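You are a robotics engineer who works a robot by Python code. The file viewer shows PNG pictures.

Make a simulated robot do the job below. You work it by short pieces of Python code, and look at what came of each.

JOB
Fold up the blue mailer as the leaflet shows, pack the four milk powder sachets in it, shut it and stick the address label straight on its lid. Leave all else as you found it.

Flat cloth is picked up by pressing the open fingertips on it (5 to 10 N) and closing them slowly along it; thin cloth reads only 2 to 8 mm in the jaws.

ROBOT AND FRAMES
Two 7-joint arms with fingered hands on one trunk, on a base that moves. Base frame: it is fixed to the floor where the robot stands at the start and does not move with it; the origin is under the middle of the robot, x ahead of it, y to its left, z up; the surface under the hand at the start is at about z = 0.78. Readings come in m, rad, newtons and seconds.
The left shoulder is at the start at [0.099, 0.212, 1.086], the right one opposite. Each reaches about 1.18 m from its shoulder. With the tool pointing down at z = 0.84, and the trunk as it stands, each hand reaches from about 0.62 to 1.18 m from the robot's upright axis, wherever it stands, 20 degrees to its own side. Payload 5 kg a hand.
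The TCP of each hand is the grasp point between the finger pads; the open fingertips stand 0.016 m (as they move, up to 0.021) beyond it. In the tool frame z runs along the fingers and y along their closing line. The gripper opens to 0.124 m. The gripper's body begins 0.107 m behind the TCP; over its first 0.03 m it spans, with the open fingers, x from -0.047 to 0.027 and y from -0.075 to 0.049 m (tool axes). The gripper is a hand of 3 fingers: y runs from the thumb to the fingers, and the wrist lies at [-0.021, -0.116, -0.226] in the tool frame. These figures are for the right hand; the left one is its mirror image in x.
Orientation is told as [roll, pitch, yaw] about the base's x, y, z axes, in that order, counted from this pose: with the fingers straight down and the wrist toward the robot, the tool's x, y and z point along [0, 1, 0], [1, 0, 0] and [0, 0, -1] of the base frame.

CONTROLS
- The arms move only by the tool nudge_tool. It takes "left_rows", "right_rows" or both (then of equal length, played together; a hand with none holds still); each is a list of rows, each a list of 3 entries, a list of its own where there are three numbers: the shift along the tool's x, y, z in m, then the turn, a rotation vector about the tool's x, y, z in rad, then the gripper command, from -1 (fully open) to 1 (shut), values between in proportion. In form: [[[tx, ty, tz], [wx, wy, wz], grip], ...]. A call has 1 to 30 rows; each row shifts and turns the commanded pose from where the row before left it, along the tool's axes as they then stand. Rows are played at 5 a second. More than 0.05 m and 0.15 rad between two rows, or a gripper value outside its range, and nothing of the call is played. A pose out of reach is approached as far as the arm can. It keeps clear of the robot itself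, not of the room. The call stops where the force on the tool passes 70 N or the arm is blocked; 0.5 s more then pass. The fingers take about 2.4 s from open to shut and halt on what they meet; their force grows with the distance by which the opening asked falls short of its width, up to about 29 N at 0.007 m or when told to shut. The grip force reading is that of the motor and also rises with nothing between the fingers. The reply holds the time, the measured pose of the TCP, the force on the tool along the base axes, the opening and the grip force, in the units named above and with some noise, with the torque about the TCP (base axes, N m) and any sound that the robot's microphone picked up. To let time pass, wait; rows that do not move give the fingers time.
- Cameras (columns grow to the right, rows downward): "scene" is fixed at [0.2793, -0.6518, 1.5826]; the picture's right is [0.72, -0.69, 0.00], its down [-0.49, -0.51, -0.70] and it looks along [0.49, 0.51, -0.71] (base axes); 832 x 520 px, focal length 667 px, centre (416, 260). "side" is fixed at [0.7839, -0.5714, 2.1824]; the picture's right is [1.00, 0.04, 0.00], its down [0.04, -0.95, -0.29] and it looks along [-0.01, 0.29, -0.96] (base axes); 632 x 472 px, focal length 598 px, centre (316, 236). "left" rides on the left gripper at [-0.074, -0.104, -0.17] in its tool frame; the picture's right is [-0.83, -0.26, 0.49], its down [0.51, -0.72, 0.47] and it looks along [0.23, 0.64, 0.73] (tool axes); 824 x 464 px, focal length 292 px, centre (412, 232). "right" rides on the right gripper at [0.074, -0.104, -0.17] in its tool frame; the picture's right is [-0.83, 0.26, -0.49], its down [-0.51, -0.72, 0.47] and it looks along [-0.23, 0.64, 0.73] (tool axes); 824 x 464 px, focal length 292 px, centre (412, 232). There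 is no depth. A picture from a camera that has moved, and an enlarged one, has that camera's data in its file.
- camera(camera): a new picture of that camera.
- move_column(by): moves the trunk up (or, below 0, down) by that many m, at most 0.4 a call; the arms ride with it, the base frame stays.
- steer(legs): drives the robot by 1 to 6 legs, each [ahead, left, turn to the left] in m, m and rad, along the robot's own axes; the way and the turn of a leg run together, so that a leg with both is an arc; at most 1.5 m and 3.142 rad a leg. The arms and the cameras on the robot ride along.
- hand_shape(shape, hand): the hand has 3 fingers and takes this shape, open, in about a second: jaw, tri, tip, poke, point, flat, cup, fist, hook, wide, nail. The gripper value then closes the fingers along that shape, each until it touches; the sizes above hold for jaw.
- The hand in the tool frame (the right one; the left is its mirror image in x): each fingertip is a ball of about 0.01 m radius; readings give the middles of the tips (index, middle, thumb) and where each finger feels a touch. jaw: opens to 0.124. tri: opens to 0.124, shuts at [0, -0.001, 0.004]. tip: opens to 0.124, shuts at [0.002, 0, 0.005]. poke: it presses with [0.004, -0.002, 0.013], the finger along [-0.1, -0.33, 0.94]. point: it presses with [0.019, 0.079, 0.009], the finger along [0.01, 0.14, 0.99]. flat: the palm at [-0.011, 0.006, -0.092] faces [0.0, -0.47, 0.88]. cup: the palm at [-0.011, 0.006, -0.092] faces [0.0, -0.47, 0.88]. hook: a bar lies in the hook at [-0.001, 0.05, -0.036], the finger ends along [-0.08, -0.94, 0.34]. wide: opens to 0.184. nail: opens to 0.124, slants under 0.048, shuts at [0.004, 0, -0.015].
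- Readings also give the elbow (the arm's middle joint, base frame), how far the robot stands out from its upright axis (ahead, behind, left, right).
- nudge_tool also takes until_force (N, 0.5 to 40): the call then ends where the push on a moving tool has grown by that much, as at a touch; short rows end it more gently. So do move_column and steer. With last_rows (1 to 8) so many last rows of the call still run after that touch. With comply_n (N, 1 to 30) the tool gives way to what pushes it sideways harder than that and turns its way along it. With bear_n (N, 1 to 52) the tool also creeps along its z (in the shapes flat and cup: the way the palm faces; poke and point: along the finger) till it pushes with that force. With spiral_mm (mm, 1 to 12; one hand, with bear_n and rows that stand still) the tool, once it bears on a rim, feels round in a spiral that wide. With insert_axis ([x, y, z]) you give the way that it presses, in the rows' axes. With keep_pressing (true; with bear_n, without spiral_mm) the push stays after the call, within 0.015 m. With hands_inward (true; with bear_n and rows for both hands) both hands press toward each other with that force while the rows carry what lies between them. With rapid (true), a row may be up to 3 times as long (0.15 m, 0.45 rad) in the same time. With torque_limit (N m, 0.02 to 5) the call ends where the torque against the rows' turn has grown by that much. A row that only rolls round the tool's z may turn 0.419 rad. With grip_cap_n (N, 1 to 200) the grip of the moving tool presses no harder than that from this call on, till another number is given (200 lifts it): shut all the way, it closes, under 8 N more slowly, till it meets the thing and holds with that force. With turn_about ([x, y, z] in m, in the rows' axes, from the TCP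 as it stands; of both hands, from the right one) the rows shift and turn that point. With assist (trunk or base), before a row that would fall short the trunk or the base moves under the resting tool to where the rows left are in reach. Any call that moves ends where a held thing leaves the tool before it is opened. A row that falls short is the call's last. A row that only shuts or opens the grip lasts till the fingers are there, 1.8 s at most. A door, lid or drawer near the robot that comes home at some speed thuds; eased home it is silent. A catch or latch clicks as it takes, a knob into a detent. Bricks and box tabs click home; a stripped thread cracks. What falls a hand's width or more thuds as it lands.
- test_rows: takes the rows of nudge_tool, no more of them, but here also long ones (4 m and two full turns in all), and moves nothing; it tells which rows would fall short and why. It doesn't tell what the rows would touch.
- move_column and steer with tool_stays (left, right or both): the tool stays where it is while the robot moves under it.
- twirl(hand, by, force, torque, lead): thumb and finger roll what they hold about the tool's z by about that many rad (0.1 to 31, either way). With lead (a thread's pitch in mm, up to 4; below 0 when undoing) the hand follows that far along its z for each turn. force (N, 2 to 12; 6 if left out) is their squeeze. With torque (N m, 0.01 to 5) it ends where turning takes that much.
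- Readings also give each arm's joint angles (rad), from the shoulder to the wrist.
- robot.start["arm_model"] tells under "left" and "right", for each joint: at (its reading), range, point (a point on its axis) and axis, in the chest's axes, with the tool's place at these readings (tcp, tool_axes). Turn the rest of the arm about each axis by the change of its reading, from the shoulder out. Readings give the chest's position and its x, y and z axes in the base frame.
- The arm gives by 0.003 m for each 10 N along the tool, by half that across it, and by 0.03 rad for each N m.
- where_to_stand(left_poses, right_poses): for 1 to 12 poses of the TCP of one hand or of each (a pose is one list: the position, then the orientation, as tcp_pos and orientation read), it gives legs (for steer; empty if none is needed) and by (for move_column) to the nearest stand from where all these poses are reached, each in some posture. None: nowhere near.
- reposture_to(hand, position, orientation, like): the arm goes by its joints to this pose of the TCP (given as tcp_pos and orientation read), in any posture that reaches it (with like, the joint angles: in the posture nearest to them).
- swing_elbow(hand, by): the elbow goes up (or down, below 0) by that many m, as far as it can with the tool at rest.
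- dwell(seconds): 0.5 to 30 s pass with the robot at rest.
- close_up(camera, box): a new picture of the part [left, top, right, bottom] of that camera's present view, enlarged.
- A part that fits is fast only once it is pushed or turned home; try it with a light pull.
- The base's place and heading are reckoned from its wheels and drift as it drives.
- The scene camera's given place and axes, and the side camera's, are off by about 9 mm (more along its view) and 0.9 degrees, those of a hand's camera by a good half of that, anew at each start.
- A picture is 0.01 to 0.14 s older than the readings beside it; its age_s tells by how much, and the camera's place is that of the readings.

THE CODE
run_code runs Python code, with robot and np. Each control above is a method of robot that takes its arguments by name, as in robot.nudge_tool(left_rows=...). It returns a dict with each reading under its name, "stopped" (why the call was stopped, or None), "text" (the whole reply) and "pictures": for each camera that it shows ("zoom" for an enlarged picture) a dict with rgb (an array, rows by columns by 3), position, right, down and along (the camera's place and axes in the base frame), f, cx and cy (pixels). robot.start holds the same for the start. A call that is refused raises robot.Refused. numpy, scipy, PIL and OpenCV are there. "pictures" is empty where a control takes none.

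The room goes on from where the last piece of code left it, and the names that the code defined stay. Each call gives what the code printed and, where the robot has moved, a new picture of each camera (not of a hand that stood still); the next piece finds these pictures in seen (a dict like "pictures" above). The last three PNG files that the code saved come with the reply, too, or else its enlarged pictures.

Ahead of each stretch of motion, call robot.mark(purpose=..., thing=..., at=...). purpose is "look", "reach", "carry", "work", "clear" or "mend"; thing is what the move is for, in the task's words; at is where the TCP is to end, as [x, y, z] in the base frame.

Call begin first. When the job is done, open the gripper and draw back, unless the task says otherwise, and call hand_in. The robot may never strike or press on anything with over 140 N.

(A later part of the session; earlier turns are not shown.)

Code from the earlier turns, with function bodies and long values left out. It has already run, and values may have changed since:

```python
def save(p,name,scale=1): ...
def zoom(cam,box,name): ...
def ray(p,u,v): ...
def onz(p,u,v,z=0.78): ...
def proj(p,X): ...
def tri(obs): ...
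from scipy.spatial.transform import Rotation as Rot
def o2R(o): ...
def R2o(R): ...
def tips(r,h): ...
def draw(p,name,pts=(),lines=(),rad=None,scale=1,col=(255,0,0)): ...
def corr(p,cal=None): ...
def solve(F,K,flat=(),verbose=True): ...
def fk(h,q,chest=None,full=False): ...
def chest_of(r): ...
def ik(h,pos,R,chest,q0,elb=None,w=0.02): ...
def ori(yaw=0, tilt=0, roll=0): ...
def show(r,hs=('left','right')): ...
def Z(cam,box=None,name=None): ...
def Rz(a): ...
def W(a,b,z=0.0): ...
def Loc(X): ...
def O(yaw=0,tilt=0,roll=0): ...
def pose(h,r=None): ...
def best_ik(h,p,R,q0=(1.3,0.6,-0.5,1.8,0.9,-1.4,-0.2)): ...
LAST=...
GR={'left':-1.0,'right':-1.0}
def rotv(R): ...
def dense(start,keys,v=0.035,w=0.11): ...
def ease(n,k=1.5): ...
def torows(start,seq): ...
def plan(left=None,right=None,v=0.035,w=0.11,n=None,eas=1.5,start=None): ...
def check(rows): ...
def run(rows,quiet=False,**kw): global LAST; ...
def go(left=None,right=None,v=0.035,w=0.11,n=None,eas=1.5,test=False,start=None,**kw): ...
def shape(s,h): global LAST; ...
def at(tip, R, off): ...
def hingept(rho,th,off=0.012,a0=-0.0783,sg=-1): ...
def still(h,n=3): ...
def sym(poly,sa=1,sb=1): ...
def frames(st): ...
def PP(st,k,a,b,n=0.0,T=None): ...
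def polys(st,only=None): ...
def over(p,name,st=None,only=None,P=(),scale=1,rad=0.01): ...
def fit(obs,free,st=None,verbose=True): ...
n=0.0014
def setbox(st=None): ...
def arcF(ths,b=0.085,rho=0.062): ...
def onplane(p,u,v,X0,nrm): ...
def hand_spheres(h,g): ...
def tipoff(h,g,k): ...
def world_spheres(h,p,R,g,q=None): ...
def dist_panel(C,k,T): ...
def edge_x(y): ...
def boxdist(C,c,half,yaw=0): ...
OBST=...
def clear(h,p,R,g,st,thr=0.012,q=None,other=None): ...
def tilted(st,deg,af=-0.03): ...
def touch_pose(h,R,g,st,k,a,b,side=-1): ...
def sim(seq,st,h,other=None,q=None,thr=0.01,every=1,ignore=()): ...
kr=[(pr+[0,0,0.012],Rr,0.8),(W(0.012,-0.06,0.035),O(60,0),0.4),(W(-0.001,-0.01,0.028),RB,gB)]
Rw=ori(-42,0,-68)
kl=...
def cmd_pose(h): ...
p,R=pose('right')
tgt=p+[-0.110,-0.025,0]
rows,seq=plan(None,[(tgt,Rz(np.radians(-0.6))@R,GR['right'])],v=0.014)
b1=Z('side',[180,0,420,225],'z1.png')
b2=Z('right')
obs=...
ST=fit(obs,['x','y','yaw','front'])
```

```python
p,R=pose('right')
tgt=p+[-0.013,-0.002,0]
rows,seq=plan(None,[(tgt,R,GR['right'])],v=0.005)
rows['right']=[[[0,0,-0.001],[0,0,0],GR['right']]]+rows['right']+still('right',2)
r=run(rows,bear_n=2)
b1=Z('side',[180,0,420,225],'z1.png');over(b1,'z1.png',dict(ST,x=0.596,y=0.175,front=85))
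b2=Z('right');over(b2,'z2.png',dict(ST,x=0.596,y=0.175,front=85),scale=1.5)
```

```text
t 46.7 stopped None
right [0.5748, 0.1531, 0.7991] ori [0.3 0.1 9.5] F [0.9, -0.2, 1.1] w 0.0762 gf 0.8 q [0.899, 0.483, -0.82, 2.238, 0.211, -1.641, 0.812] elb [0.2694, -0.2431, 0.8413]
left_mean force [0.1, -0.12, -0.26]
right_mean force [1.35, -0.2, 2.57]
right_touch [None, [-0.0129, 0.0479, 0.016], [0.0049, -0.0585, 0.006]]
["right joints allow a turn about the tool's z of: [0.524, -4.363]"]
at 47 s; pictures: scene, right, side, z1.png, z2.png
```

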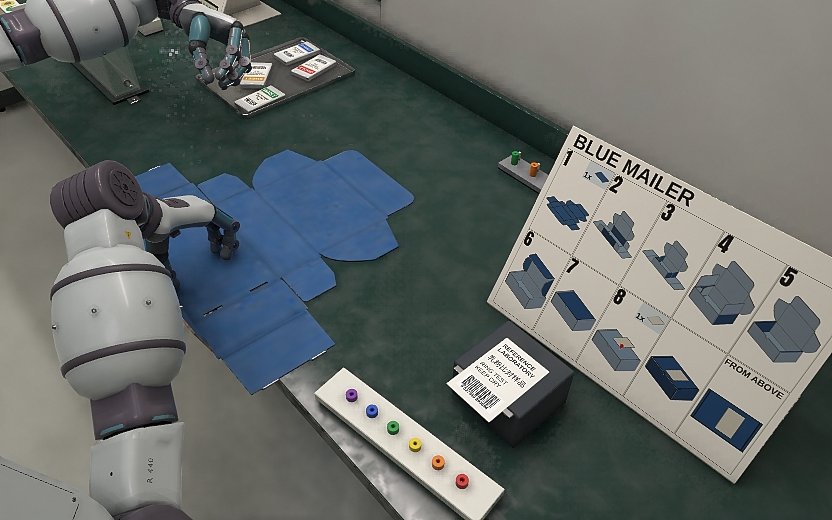

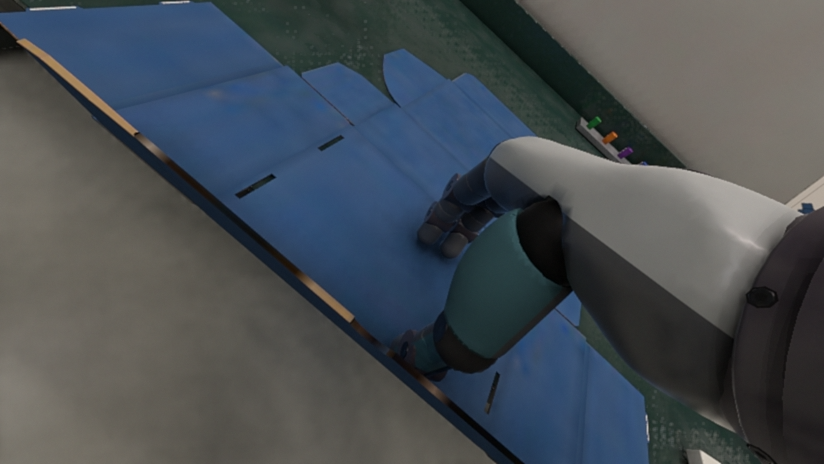

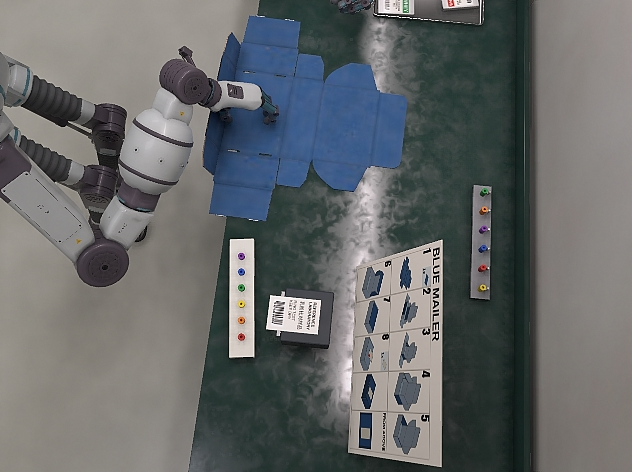

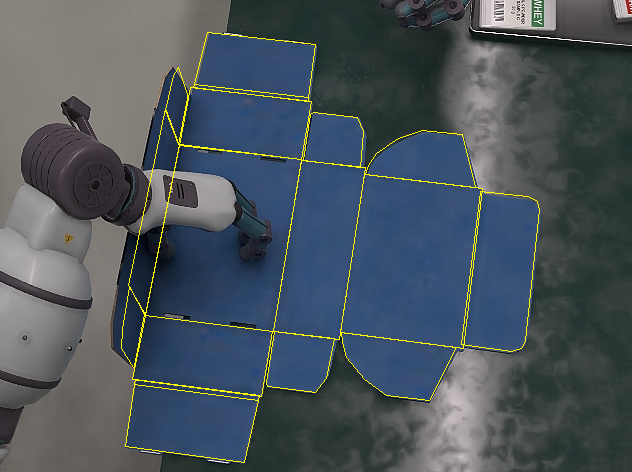

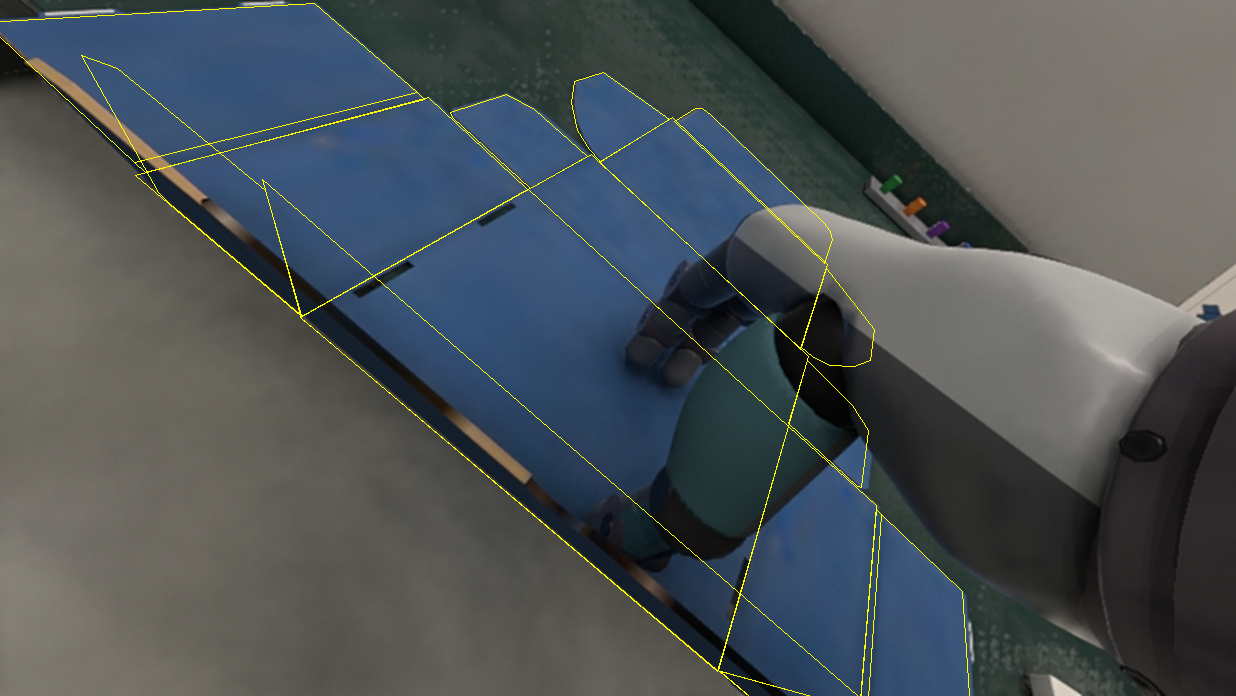

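```python
ST.update(x=0.598,y=0.174);setbox()
FUL=np.array([edge_x(0.15),0.15,0.78]);EAX=np.array([0.0505,1,0]);EAX/=np.linalg.norm(EAX)
def rock(p,R,deg):
    Q=Rot.from_rotvec(-EAX*np.radians(deg)).as_matrix();return FUL+Q@(p-FUL),Q@R
pR0,RR0=pose('right')
k=[(*rock(pR0,RR0,d),GR['right']) for d in(9,18,27,35)]
rows,seq=plan(None,k,w=0.07)
S2=lambda u: dict(tilted(ST,35*u,-0.039)[0],front=72)
sim(seq,S2,'right',ignore=('T-base','-front'));check(rows)
robot.mark(purpose='work',thing='blue mailer (tip it over the table edge to raise the lid)',at=list(k[-1][0]))
rows['right']+=still('right',2)
r=run(rows,bear_n=7,keep_pressing=True)
s=dict(S2(1),back=-9,lid=-4)
b1=Z('scene',[100,20,460,400]);over(b1,'z1.png',s)
b2=Z('right');over(b2,'z2.png',s,scale=1.5)
```

```text
right 0 [0.574 0.153 0.8  ]  {'midT-table': 6, 'idxT-table': 6}
right 1 [0.573 0.153 0.8  ]  {'midT-table': 9, 'idxT-table': 10}
right end q [ 0.7   0.59 -1.03  2.32 -0.61 -1.28  1.  ] elbow [ 0.18 -0.28  0.83]
11 rows: every row is in reach
right fingertips at the last pose, as now bent (base frame): [[0.603, 0.171, 0.827], [0.606, 0.147, 0.83], [0.524, 0.145, 0.775]]
t 49.5 stopped None
right [0.5594, 0.1553, 0.8034] ori [ -8.4 -33.7  12.4] F [-2.6, -0.7, 9.0] w 0.0762 gf 0.5 q [0.675, 0.574, -1.004, 2.32, -0.609, -1.264, 0.979] elb [0.1712, -0.2785, 0.8232]
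left_mean force [-0.2, -0.14, -0.15]
right_mean force [-3.09, -0.68, 8.75]
right_touch [None, [-0.0113, 0.0487, 0.0162], [0.0039, -0.0552, 0.0125]]
["right joints allow a turn about the tool's z of: [2.269, -5.411]"]
at 50 s; pictures: scene, right, side, z1.png, z2.png
```

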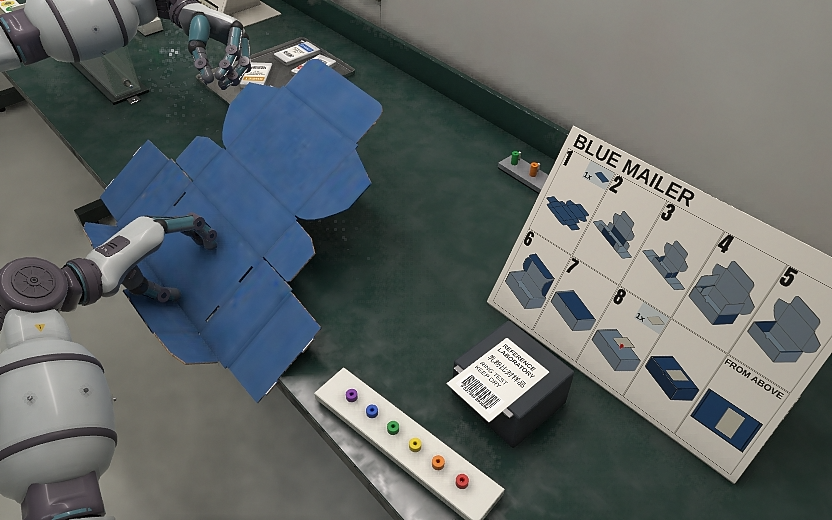

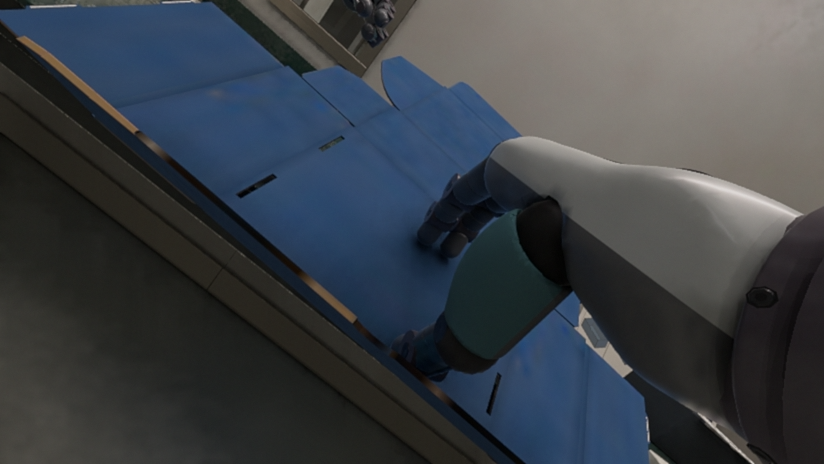

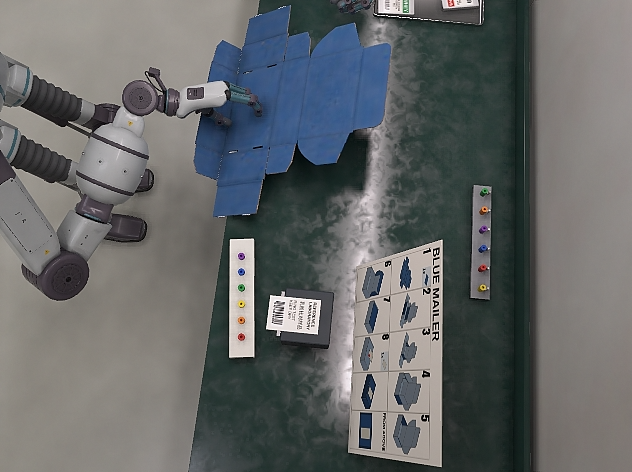

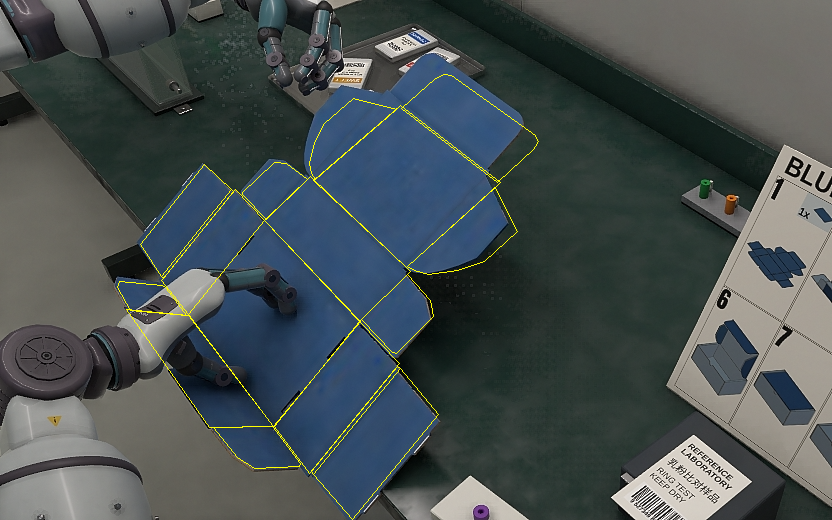

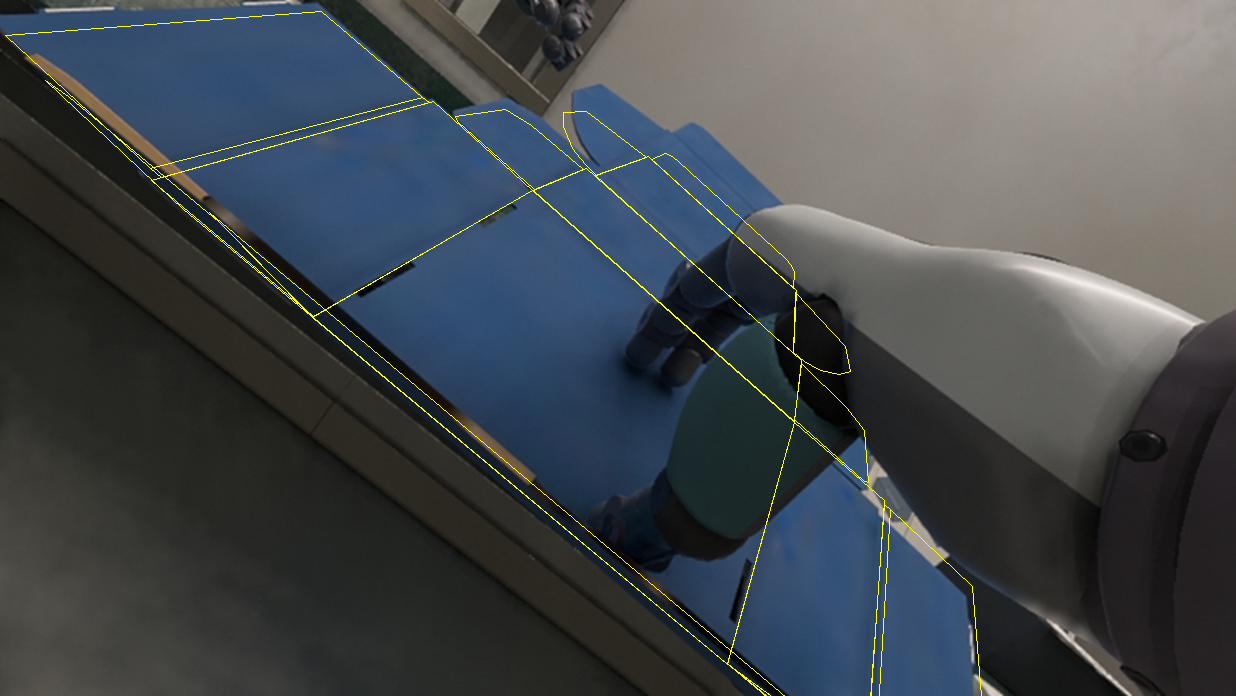

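```python
sc=dict(seen['scene']);sc['cam']='scene';sd=dict(seen['side']);sd['cam']='side'
obs=[(b1,352,86,'wingL',(.2756,.1815,n)),(b1,506,219,'wingR',(.2756,-.1815,n)),(b1,204,164,'innerL',(.071,.2875,n)),(b1,438,414,'innerR',(.071,-.2875,n)),(b1,434,314,'earBR',(.14,-.189,n)),(b1,409,266,'lid',(.159,-.109,n)),(b1,491,175,'lid',(.308,-.109,n)),
(b2,360/1.5,294/1.5,'base',(-.0565,.1145,n)),(b2,515/1.5,207/1.5,'base',(.0565,.1145,n)),(b2,749/1.5,560/1.5,'base',(-.025,-.1145,n)),(b2,602/1.5,85/1.5,'wingL',(.2756,.1815,n)),(b2,317/1.5,4/1.5,'innerL',(.071,.2875,n)),(b2,208/1.5,198/1.5,'front',(-.158,.118,0)),(sd,356,25,'wingL',(.2756,.1815,n)),(sd,337,162,'wingR',(.2756,-.1815,n)),(sd,214,216,'innerR',(-.071,-.2875,n)),(sd,291,6,'innerL',(.071,.2875,n))]
STt=fit(obs,['x','y','z','roll','pitch','yaw','front','back','lid'],st=s)
for af,ps,rl,b in[(0.24,-45,-82,0.075),(0.24,-45,-75,0.075),(0.23,-45,-85,0.07),(0.23,-52,-80,0.07)]:
    R=ori(ps-5,0,rl);p=touch_pose('left',R,0.95,STt,'lid',af,b)
    q,e,er,P=ik('left',p,R,chest_of(LAST),np.array(LAST['left_joint angles']))
    print(p,np.round(q,2),e,clear('left',p,R,0.95,STt,q=q))
```

```text
{'x': 0.5907, 'y': 0.1754, 'z': 0.8017, 'roll': 0.8, 'pitch': -34.5, 'yaw': -5.1, 'front': 72.3, 'back': -6.4, 'lid': 4.8}
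res mm [11.8  4.3  0.7  2.5  3.1  4.5  7.4  1.   1.4  3.6  4.   3.3  3.   5.5  1.6  2.3  2.2]
[0.8169 0.2249 0.9199] [ 1.51  0.29 -0.76  0.6   2.23 -1.64 -0.22] 2.30563515615551e-05 {'thb-wingL': -5, 'thbT-lid': 0, 'thb-lid': 0, 'idxT-lid': 2, 'thbT-wingL': 6, 'idx-lid': 9}
[0.8169 0.2248 0.9204] [ 1.51  0.33 -0.79  0.7   2.18 -1.58 -0.23] 1.5117216133746711e-05 {'thb-wingL': -12, 'thb-lid': -3, 'thbT-lid': -1, 'idxT-lid': 2, 'thbT-wingL': 4, 'idx-lid': 7}
[0.8082 0.2207 0.9142] [ 1.48  0.29 -0.75  0.62  2.26 -1.64 -0.19] 2.0224595386368386e-05 {'thb-wingL': -2, 'thbT-lid': 0, 'thb-lid': 1, 'idxT-lid': 2, 'idx-lid': 10, 'thbT-wingL': 10}
[0.8072 0.2194 0.9146] [ 1.58  0.21 -0.8   0.43  2.18 -1.78 -0.32] 5.7743869622566495e-05 {'thb-wingL': -3, 'thbT-lid': 0, 'idxT-lid': 0, 'thb-lid': 1, 'idx-lid': 7, 'thbT-wingL': 11}
at 50 s; pictures: none, as the robot has not moved
```

```python
STt.update(back=-2.5,lid=0,roll=0.3)
R1=ori(-50,0,-84);p1=touch_pose('left',R1,0.95,STt,'lid',0.225,0.07)+np.array([0.003,0,-0.008])
k=[(p1+[0.002,0.145,0.005],ori(-47,0,-80),0.95),(p1+[0.004,0.09,-0.008],R1,0.95),(p1,R1,0.95)]
rows,seq=plan(k,None,v=0.025)
sim(seq,STt,'left');check(rows)
```

```text
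left 2 [0.807 0.367 0.912]  {'idxT-wingL': 8}
left 3 [0.808 0.347 0.904]  {'idxT-wingL': 9}
left 7 [0.807 0.25  0.901]  {'thb-wingL': 9}
left 8 [0.806 0.231 0.904]  {'thb-wingL': 6}
left 9 [0.805 0.221 0.907]  {'thb-wingL': 4, 'thbT-lid': 8, 'thb-lid': 9, 'idxT-lid': 10}
left end q [ 1.47  0.3  -0.76  0.64  2.25 -1.63 -0.2 ] elbow [0.47 0.5  0.99]
10 rows: every row is in reach
left fingertips at the last pose, as now bent (base frame): [[0.807, 0.21, 0.913], [0.809, 0.211, 0.89], [0.795, 0.229, 0.905]]
at 50 s; pictures: scene, side
```

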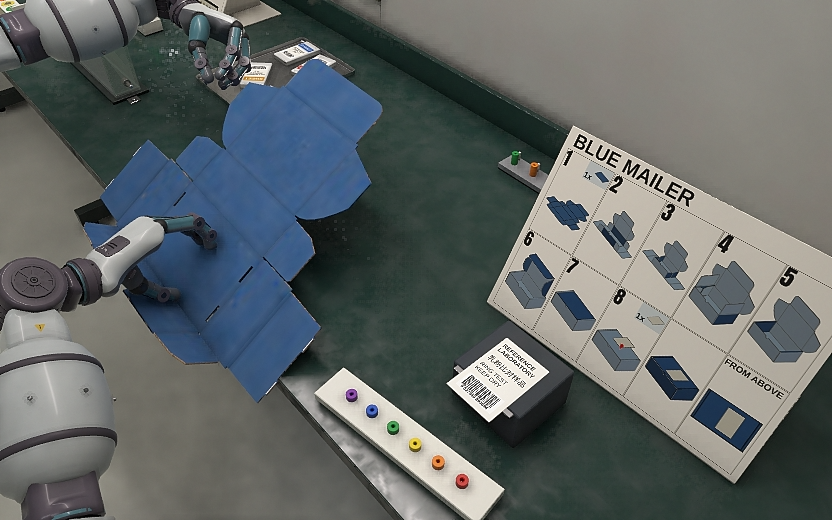

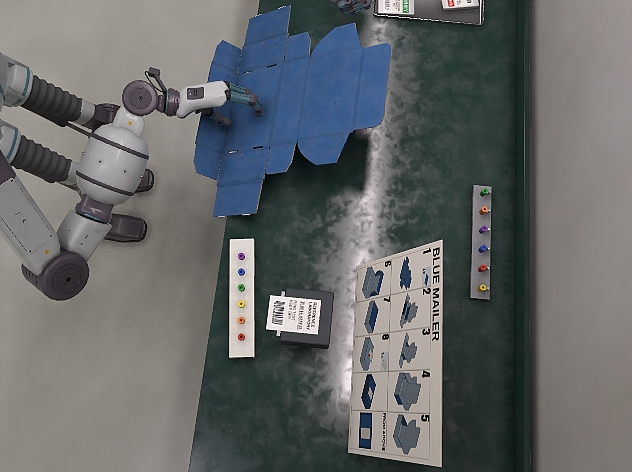

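```python
k=[(p1+[0.004,0.15,0.0],ori(-47,0,-80),0.95),(p1+[0.008,0.09,-0.014],R1,0.95),(p1+[0.002,0,-0.003],R1,0.95)]
rows,seq=plan(k,None,v=0.025)
sim(seq,STt,'left')
robot.mark(purpose='reach',thing='blue mailer (under the lid)',at=list(k[-1][0]))
r=run(rows)
```

```text
left 9 [0.807 0.221 0.904]  {'thb-wingL': 8}
left end q [ 1.47  0.29 -0.75  0.61  2.24 -1.64 -0.22] elbow [0.47 0.49 1.  ]
t 52.0 stopped None
left [0.8059, 0.2203, 0.9038] ori [-83.7   0.1 -50. ] F [0.0, -1.2, 0.2] w 0.0029 gf 0.0 q [1.461, 0.298, -0.744, 0.641, 2.232, -1.628, -0.202] elb [0.4741, 0.4959, 0.9921]
right_touch [None, [-0.0115, 0.0478, 0.0157], [0.0045, -0.057, 0.0132]]
["left joints allow a turn about the tool's z of: [0.349, -1.745]"]
at 52 s; pictures: scene, left, side
```

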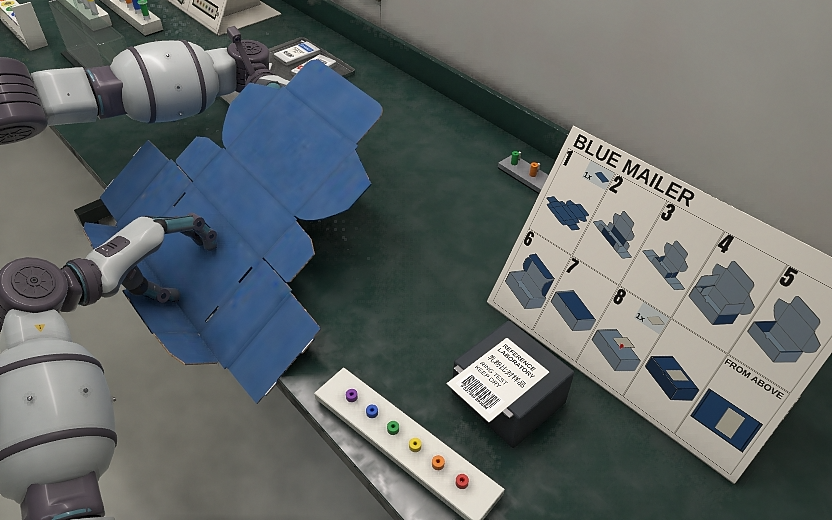

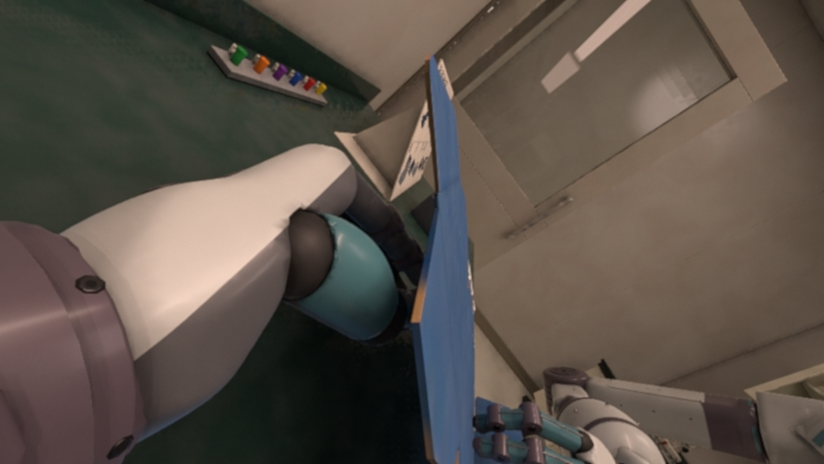

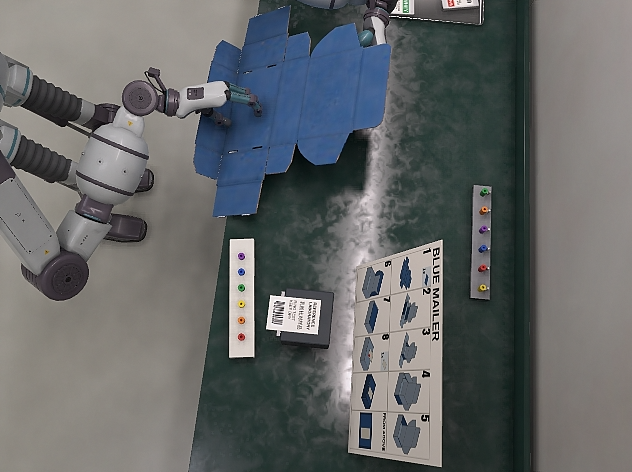

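```python
p,R=pose('right')
k=[(*rock(p,R,-d),GR['right']) for d in(9,18,27,37)]
rows,seq=plan(None,k,w=0.07)
robot.mark(purpose='work',thing='blue mailer (press base flat, fold back wall up)',at=list(k[-1][0]))
rows['right']+=still('right',2)
r=run(rows,bear_n=16,keep_pressing=True);print(LAST['left_ft_force'])
s=dict(ST,back=38,lid=10)
b1=Z('scene',[100,20,460,400]);over(b1,'z1.png',s)
b2=Z('right');over(b2,'z2.png',s,scale=1.5)
```

```text
t 55.2 stopped None
right [0.5753, 0.1546, 0.7993] ori [1.  0.1 9.7] F [-3.3, -0.2, 16.0] w 0.0768 gf 0.1 q [0.866, 0.457, -0.778, 2.227, 0.204, -1.634, 0.773] elb [0.2584, -0.2296, 0.8289]
left_mean force [1.26, -0.32, -1.61]
left_touch [None, None, [-0.0051, -0.0166, 0.0158]]
right_mean force [-4.07, -0.18, 16.07]
right_touch [[0.0135, 0.0511, 0.0151], [-0.0182, 0.0446, 0.0147], [0.0038, -0.0692, -0.019]]
["right joints allow a turn about the tool's z of: [1.396, -4.363]"]
[1.3, -0.4, -1.6]
at 55 s; pictures: scene, right, side, z1.png, z2.png
```

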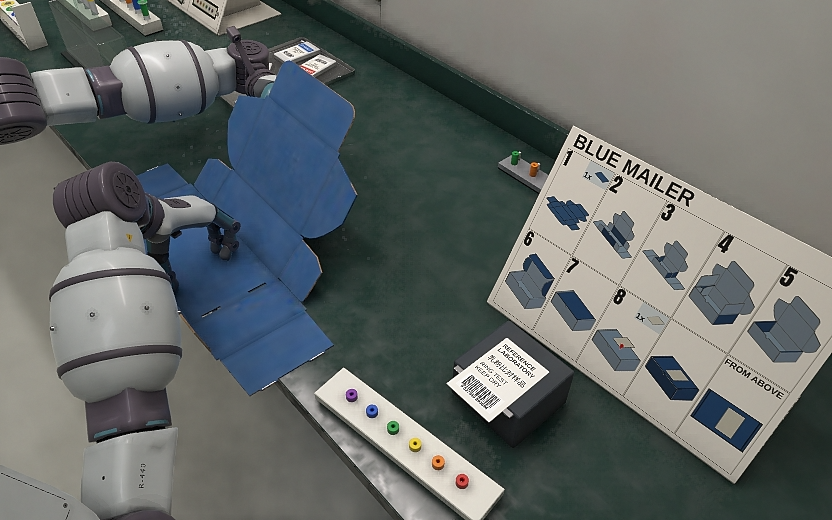

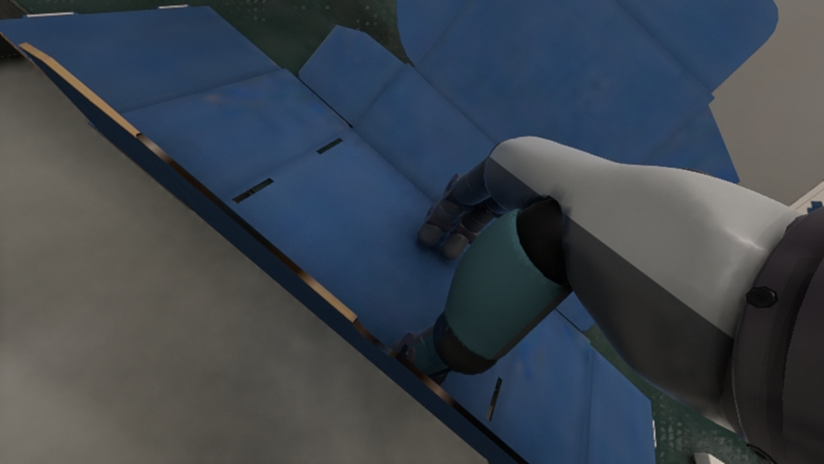

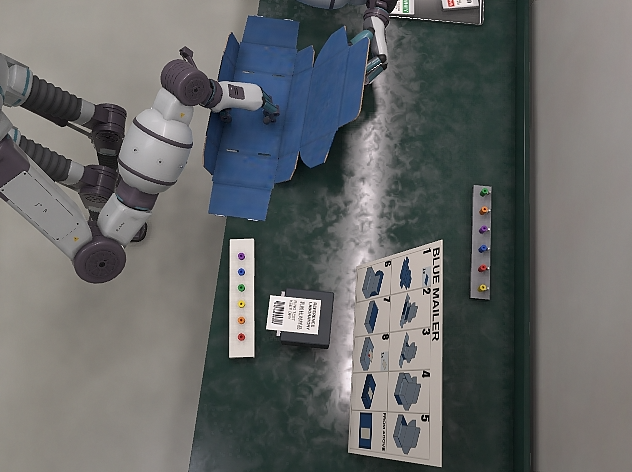

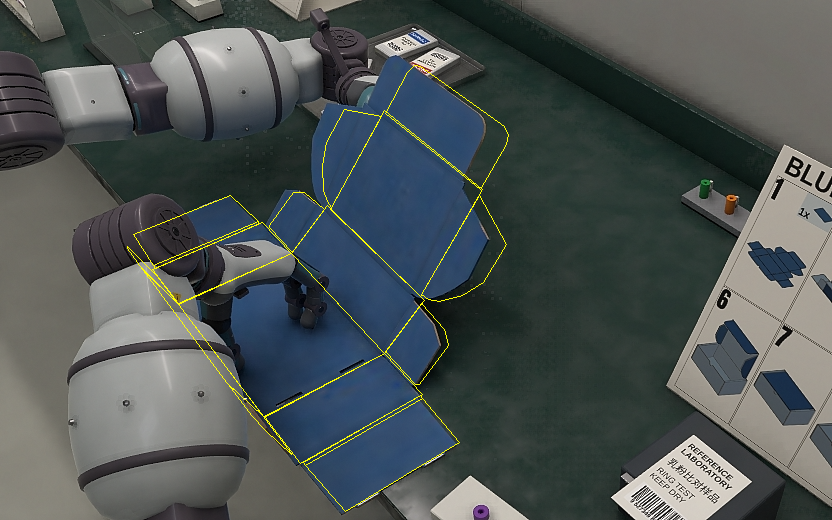

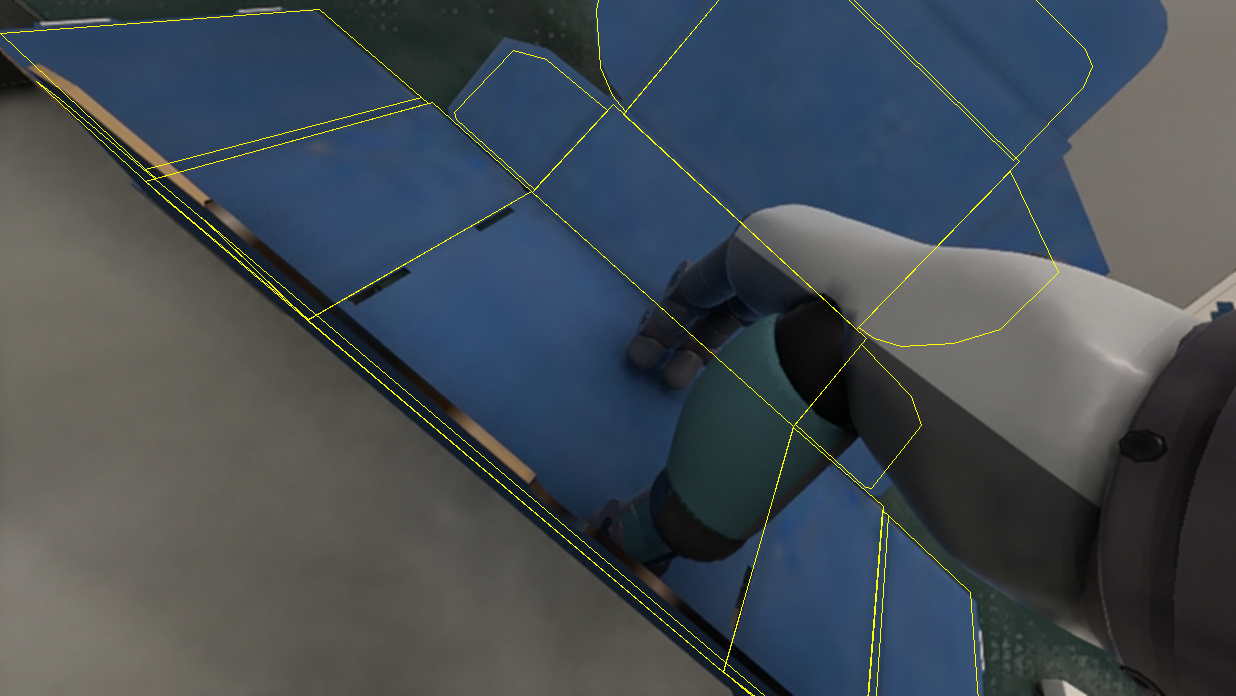

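```python
sd=dict(seen['side']);sd['cam']='side'
obs=[(b1,325,104,'wingL',(.2756,.1815,n)),(b1,487,238,'wingR',(.2756,-.1815,n)),(b1,229,196,'innerL',(.071,.2875,n)),(b1,457,442,'innerR',(.071,-.2875,n)),(b1,343,511,'innerR',(-.071,-.2875,n)),(b1,440,344,'earBR',(.14,-.189,n)),(b1,416,296,'lid',(.159,-.109,n)),(b1,464,184,'lid',(.308,-.109,n)),
(b2,354/1.5,302/1.5,'base',(-.0565,.1145,n)),(b2,512/1.5,210/1.5,'base',(.0565,.1145,n)),(b2,751/1.5,566/1.5,'base',(-.025,-.1145,n)),(b2,505/1.5,38/1.5,'earBL',(.14,.189,n)),(b2,313/1.5,9/1.5,'innerL',(.071,.2875,n)),(b2,1072/1.5,145/1.5,'lid',(.308,-.109,n)),(b2,1110/1.5,271/1.5,'wingR',(.2756,-.1815,n))]
ST=fit(obs,['x','y','yaw','back','lid'],st=s);setbox()
Tl=frames(ST)['lid'];print([(t-Tl[1])@Tl[0] for t in tips(LAST,'left')])
def lidpose(back,lid,af,b,ps,rl,tw=0,st=None):
    s=dict(st or ST,back=back,lid=lid);R=ori(ps,0,rl)@Rz(np.radians(tw));return touch_pose('left',R,0.95,s,'lid',af,b),R,0.95
ks=[(55,14,0.252,0.06,-54,-80),(70,14,0.246,0.055,-58,-74),(90,14,0.24,0.05,-62,-66)]
for kk in ks+[(105,14,0.24,0.05,-62,-58),(123,14,0.24,0.05,-62,-50)]:
    p,R,g=lidpose(*kk);q,e,er,P=ik('left',p,R,chest_of(LAST),np.array(LAST['left_joint angles']))
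    print(p,np.round(q,2),round(e,4),clear('left',p,R,g,dict(ST,back=kk[0],lid=kk[1]),q=q),clear('right',*pose('right'),GR['right'],dict(ST,back=kk[0],lid=kk[1])))
```

```text
{'x': 0.5949, 'y': 0.1739, 'yaw': -4.8, 'back': 47.3, 'lid': 8.1}
res mm [2.  1.7 1.  1.3 1.7 1.3 6.9 3.  0.4 1.1 1.  1.6 1.2 0.5 2.3]
[array([ 0.2608,  0.0525, -0.0237]), array([ 0.2432,  0.0536, -0.0378]), array([ 0.247 ,  0.0708, -0.0144])]
[0.7782 0.2113 0.9308] [ 1.44  0.35 -0.76  0.84  2.22 -1.6  -0.14] 0.0 {'thbT-lid': 0, 'thb-lid': 10, 'idxT-lid': 10} {'midT-base': 2, 'idxT-base': 3, 'thbT-base': 4, 'midT-table': 4, 'thbT-front': 5, 'idxT-table': 5, 'thb-front': 11}
[0.7351 0.209  0.9435] [ 1.4   0.43 -0.77  1.06  2.18 -1.57 -0.1 ] 0.0 {'thbT-lid': 0, 'idxT-lid': 11} {'midT-base': 2, 'idxT-base': 3, 'thbT-base': 4, 'midT-table': 4, 'thbT-front': 5, 'idxT-table': 5, 'thb-front': 11}
[0.6775 0.208  0.9449] [ 1.35  0.52 -0.78  1.32  2.11 -1.52 -0.08] 0.0 {'thbT-lid': 0, 'idxT-lid': 11} {'midT-base': 2, 'idxT-base': 3, 'thbT-base': 4, 'midT-table': 4, 'thbT-front': 5, 'idxT-table': 5, 'thb-front': 11, 'mid-back': 12}
[0.6358 0.2114 0.9376] [ 1.29  0.6  -0.78  1.52  2.02 -1.45 -0.06] 0.0 {'thbT-lid': 0, 'midT-lid': 10, 'idxT-lid': 11} {'palm-lid': -9, 'mid-back': -5, 'mid-lid': -3, 'midT-base': 2, 'idxT-base': 3, 'thbT-base': 4, 'midT-table': 4, 'thbT-front': 5, 'idx-lid': 5, 'idxT-table': 5, 'thb-front': 11, 'midT-back': 11}
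[0.5904 0.2151 0.9149] [ 1.22  0.68 -0.77  1.71  1.91 -1.37 -0.05] 0.0 {'thbT-lid': 0, 'midT-lid': 5, 'idxT-lid': 10} {'wrist-tuck': -38, 'flange-tuck': -29, 'flange-lid': -21, 'palm-lid': -13, 'mid-back': -12, 'idx-lid': -11, 'cam-tuck': -8, 'thb-lid': -7, 'palm-tuck': -5, 'idx-back': -4, 'midT-back': -3, 'mid-lid': 1, 'midT-base': 2, 'idxT-base': 3, 'thbT-base': 4, 'midT-table': 4, 'thbT-front': 5, 'idxT-table': 5, 'cam-lid': 8, 'thb-front': 11, 'idxT-back': 12}
at 55 s; pictures: none, as the robot has not moved
```

```python
k=[lidpose(*kk) for kk in[(58,8,0.246,0.066,-54,-80),(72,8,0.243,0.06,-58,-74),(88,8,0.24,0.055,-62,-66)]]
robot.mark(purpose='work',thing='blue mailer (fold back wall up)',at=list(k[-1][0]))
rows,seq=plan(k,None,v=0.018);rows['left']+=still('left',2)
r=run(rows)
b3=Z('scene',[100,0,460,400]);over(b3,'z1.png',dict(ST,back=88,lid=8))
k=[lidpose(*kk) for kk in[(72,4,0.24,0.055,-61,-70),(52,0,0.24,0.055,-58,-76)]]
rows,seq=plan(k,None,v=0.022);rows['left']+=still('left',2)
r=run(rows)
b1=Z('scene',[100,0,460,400]);over(b1,'z2.png',dict(ST,back=56,lid=0))
b2=Z('right');over(b2,'z3.png',dict(ST,back=56,lid=0),scale=1.5)
```

```text
t 57.9 stopped None
left [0.6934, 0.215, 0.9459] ori [-66.    0.  -62.2] F [1.6, -0.3, 0.7] w 0.0015 gf 0.1 q [1.382, 0.51, -0.81, 1.251, 2.133, -1.545, -0.113] elb [0.4249, 0.5911, 0.9799]
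left_mean force [1.05, -0.51, 0.32]
left_touch [None, None, [-0.0042, -0.0171, 0.0172]]
right_mean force [-7.01, -0.76, 17.1]
right_touch [None, [-0.016, 0.0504, 0.0162], [0.0031, -0.0688, -0.0195]]
["left joints allow a turn about the tool's z of: [1.047, -2.618]"]
t 60.7 stopped None
left [0.7952, 0.2047, 0.9007] ori [-76.1  -0.1 -58.1] F [0.0, -0.9, 0.1] w 0.0026 gf 0.0 q [1.532, 0.241, -0.792, 0.564, 2.138, -1.723, -0.314] elb [0.4924, 0.467, 1.0137]
left_mean force [0.09, 0.04, -0.05]
right_mean force [-3.02, -0.2, 15.68]
right_touch [None, [-0.0166, 0.0497, 0.0156], None]
["left joints allow a turn about the tool's z of: [0.175, -1.92]"]
at 61 s; pictures: scene, right, left, side, z1.png, z2.png, z3.png
```

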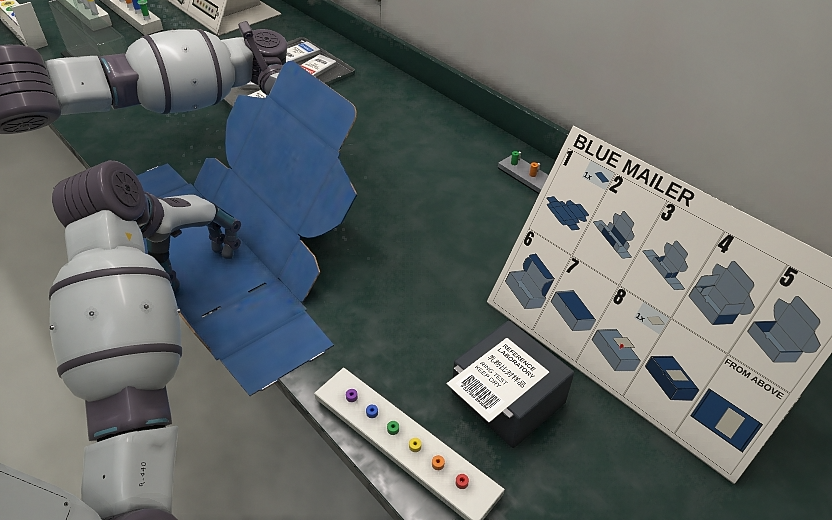

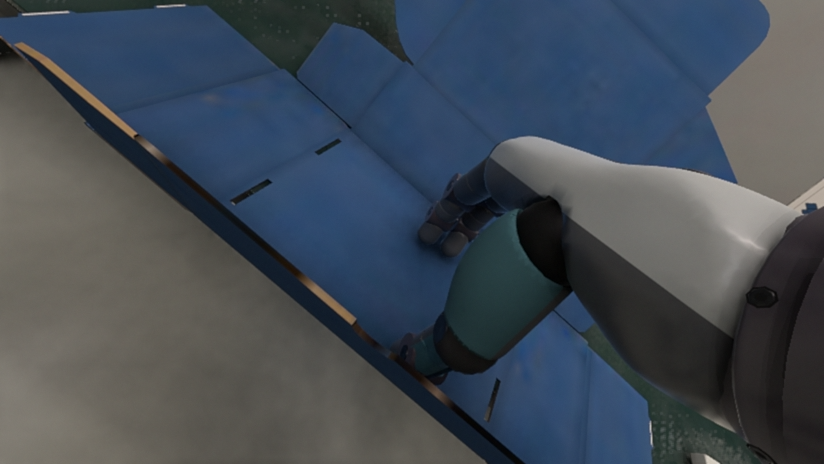

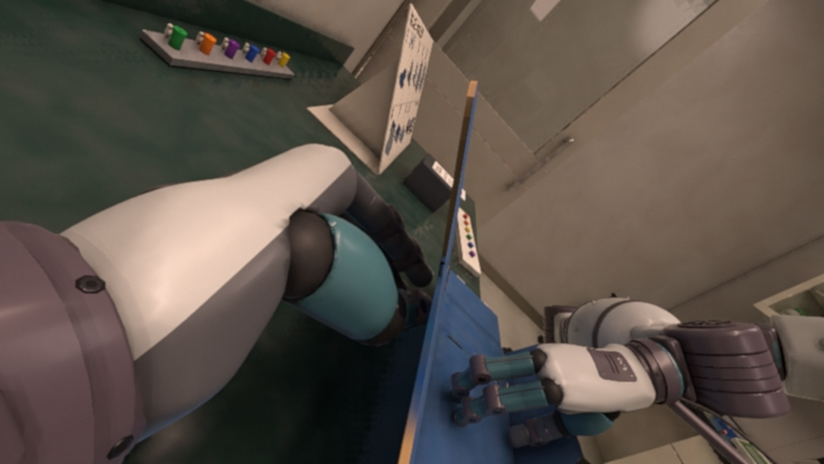

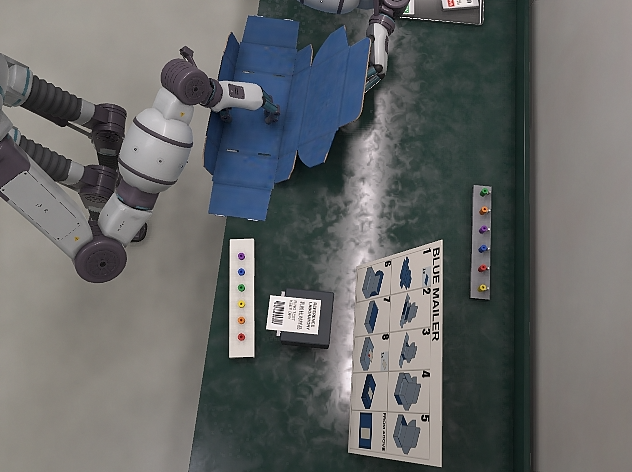

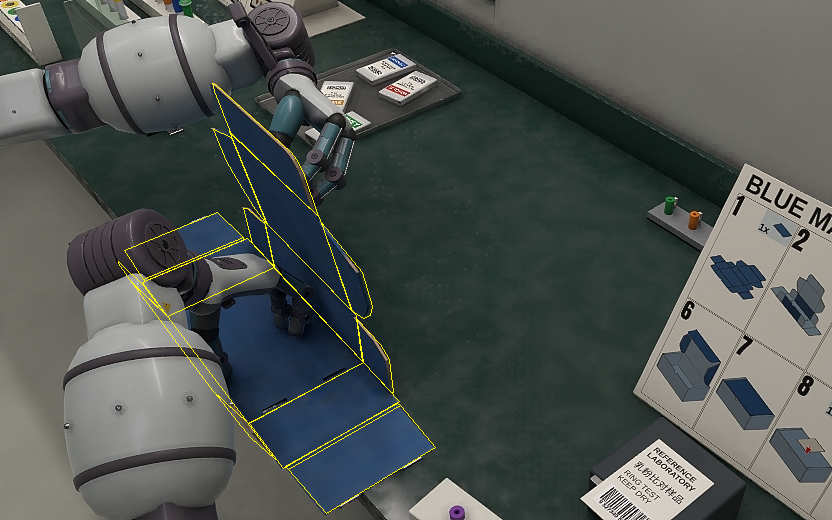

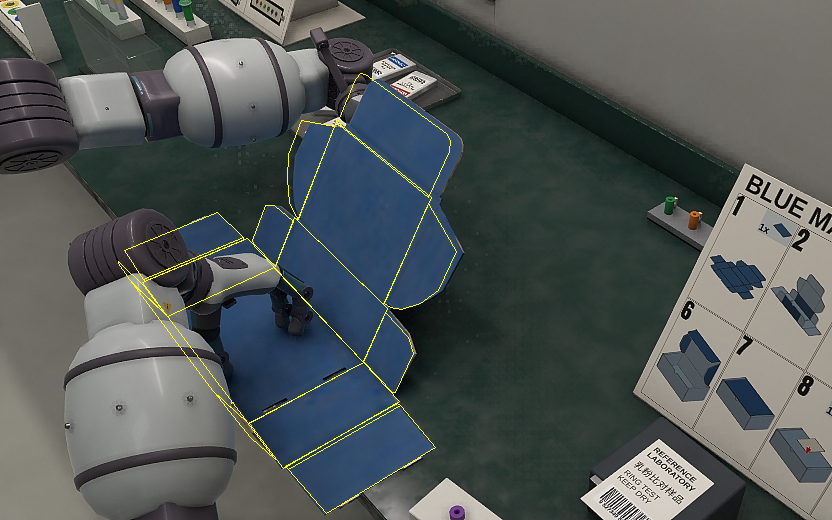

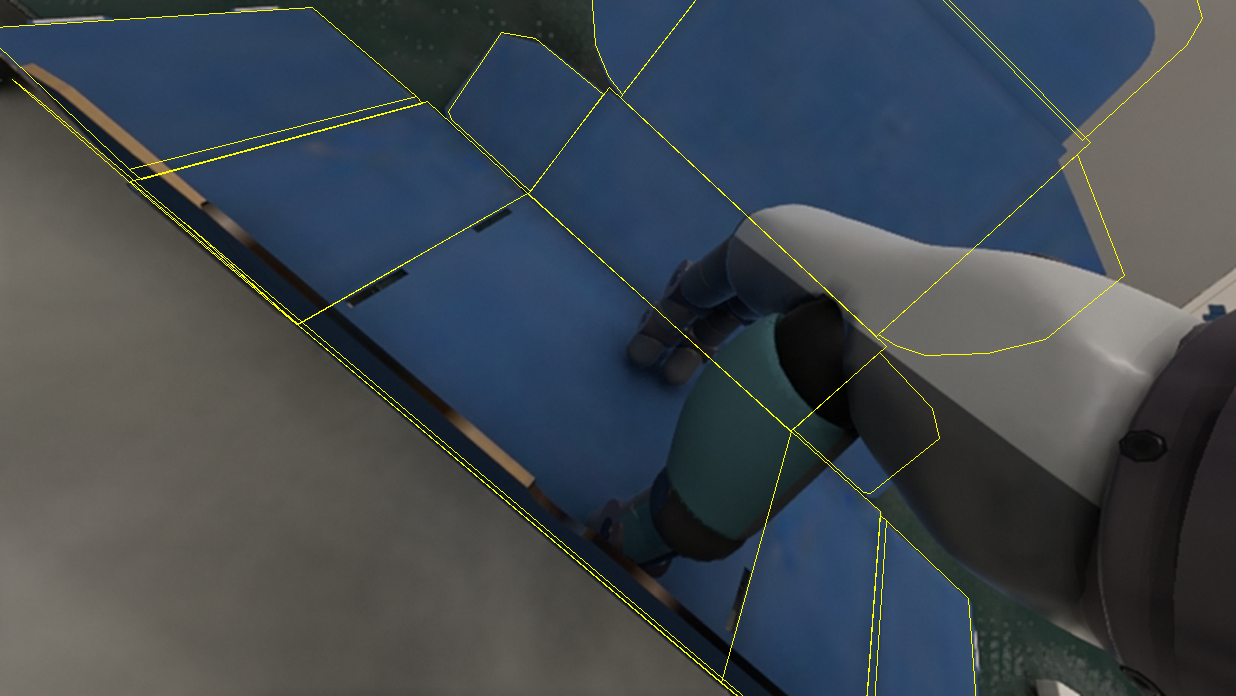

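```python
ST.update(back=55,lid=-2,x=0.594);setbox()
p,R=pose('right');pc,_=cmd_pose('right')
gH=1-2*0.058/0.124
RH=O(10,0)
k=[(p+[0.003,-0.005,0.014],R,GR['right']),(W(0.0,-0.12,0.04),RH,gH),(W(0.022,-0.232,0.032),RH,gH),(W(0.024,-0.238,0.021),RH,gH)]
rows,seq=plan(None,k,v=0.028,start={'right':(pc,R,GR['right'])})
sim(seq,ST,'right',ignore=('T-base','T-table','T-innerR','T-sideR','T-rollR'))
print(clear('right',*k[-1],dict(ST,back=123,lid=8),thr=0.02))
robot.mark(purpose='reach',thing='blue mailer (hold right side flap)',at=list(k[-1][0]))
r=run(rows)
r=run({'right':still('right',5)},bear_n=28,keep_pressing=True)
print([Loc(t) for t in tips(LAST,'right')])
b1=Z('scene',[100,0,460,400]);over(b1,'z1.png')
b2=Z('right');over(b2,'z2.png',scale=1.5)
```

```text
right end q [ 0.69  0.83 -0.44  2.25  0.48 -1.39  0.69] elbow [ 0.17 -0.39  0.91]
{'midT-innerR': 3, 'idxT-innerR': 4, 'thbT-innerR': 5, 'midT-table': 6, 'idxT-table': 6, 'thbT-table': 8, 'idxT-rollR': 10, 'idxT-sideR': 14}
t 63.4 stopped None
right [0.5994, -0.0661, 0.7981] ori [0.5 1.5 5.1] F [-0.9, 0.8, 5.4] w 0.0591 gf 0.0 q [0.695, 0.822, -0.433, 2.236, 0.506, -1.408, 0.674] elb [0.1726, -0.3831, 0.9065]
right_touch [[0.0134, 0.0402, 0.0159], [-0.0132, 0.0371, 0.0153], None]
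["right joints allow a turn about the tool's z of: [0.873, -4.014]"]
t 65.0 stopped None
right [0.5983, -0.0648, 0.7994] ori [0.6 0.4 5.2] F [-1.9, -0.3, 29.7] w 0.0568 gf 0.0 q [0.679, 0.824, -0.426, 2.238, 0.494, -1.382, 0.675] elb [0.1679, -0.3811, 0.9069]
left_mean force [0.25, 0.16, -0.33]
left_touch [None, None, [-0.0056, -0.0164, 0.0165]]
right_mean force [-1.07, 0.43, 23.16]
right_touch [[0.0136, 0.0389, 0.0163], [-0.015, 0.0359, 0.0162], [0.005, -0.0449, 0.0156]]
["right joints allow a turn about the tool's z of: [1.92, -4.014]"]
[array([ 0.0594, -0.2239,  0.0145]), array([ 0.065 , -0.2462,  0.0143]), array([-0.0151, -0.2445,  0.0165])]
at 65 s; pictures: scene, right, side, z1.png, z2.png
```

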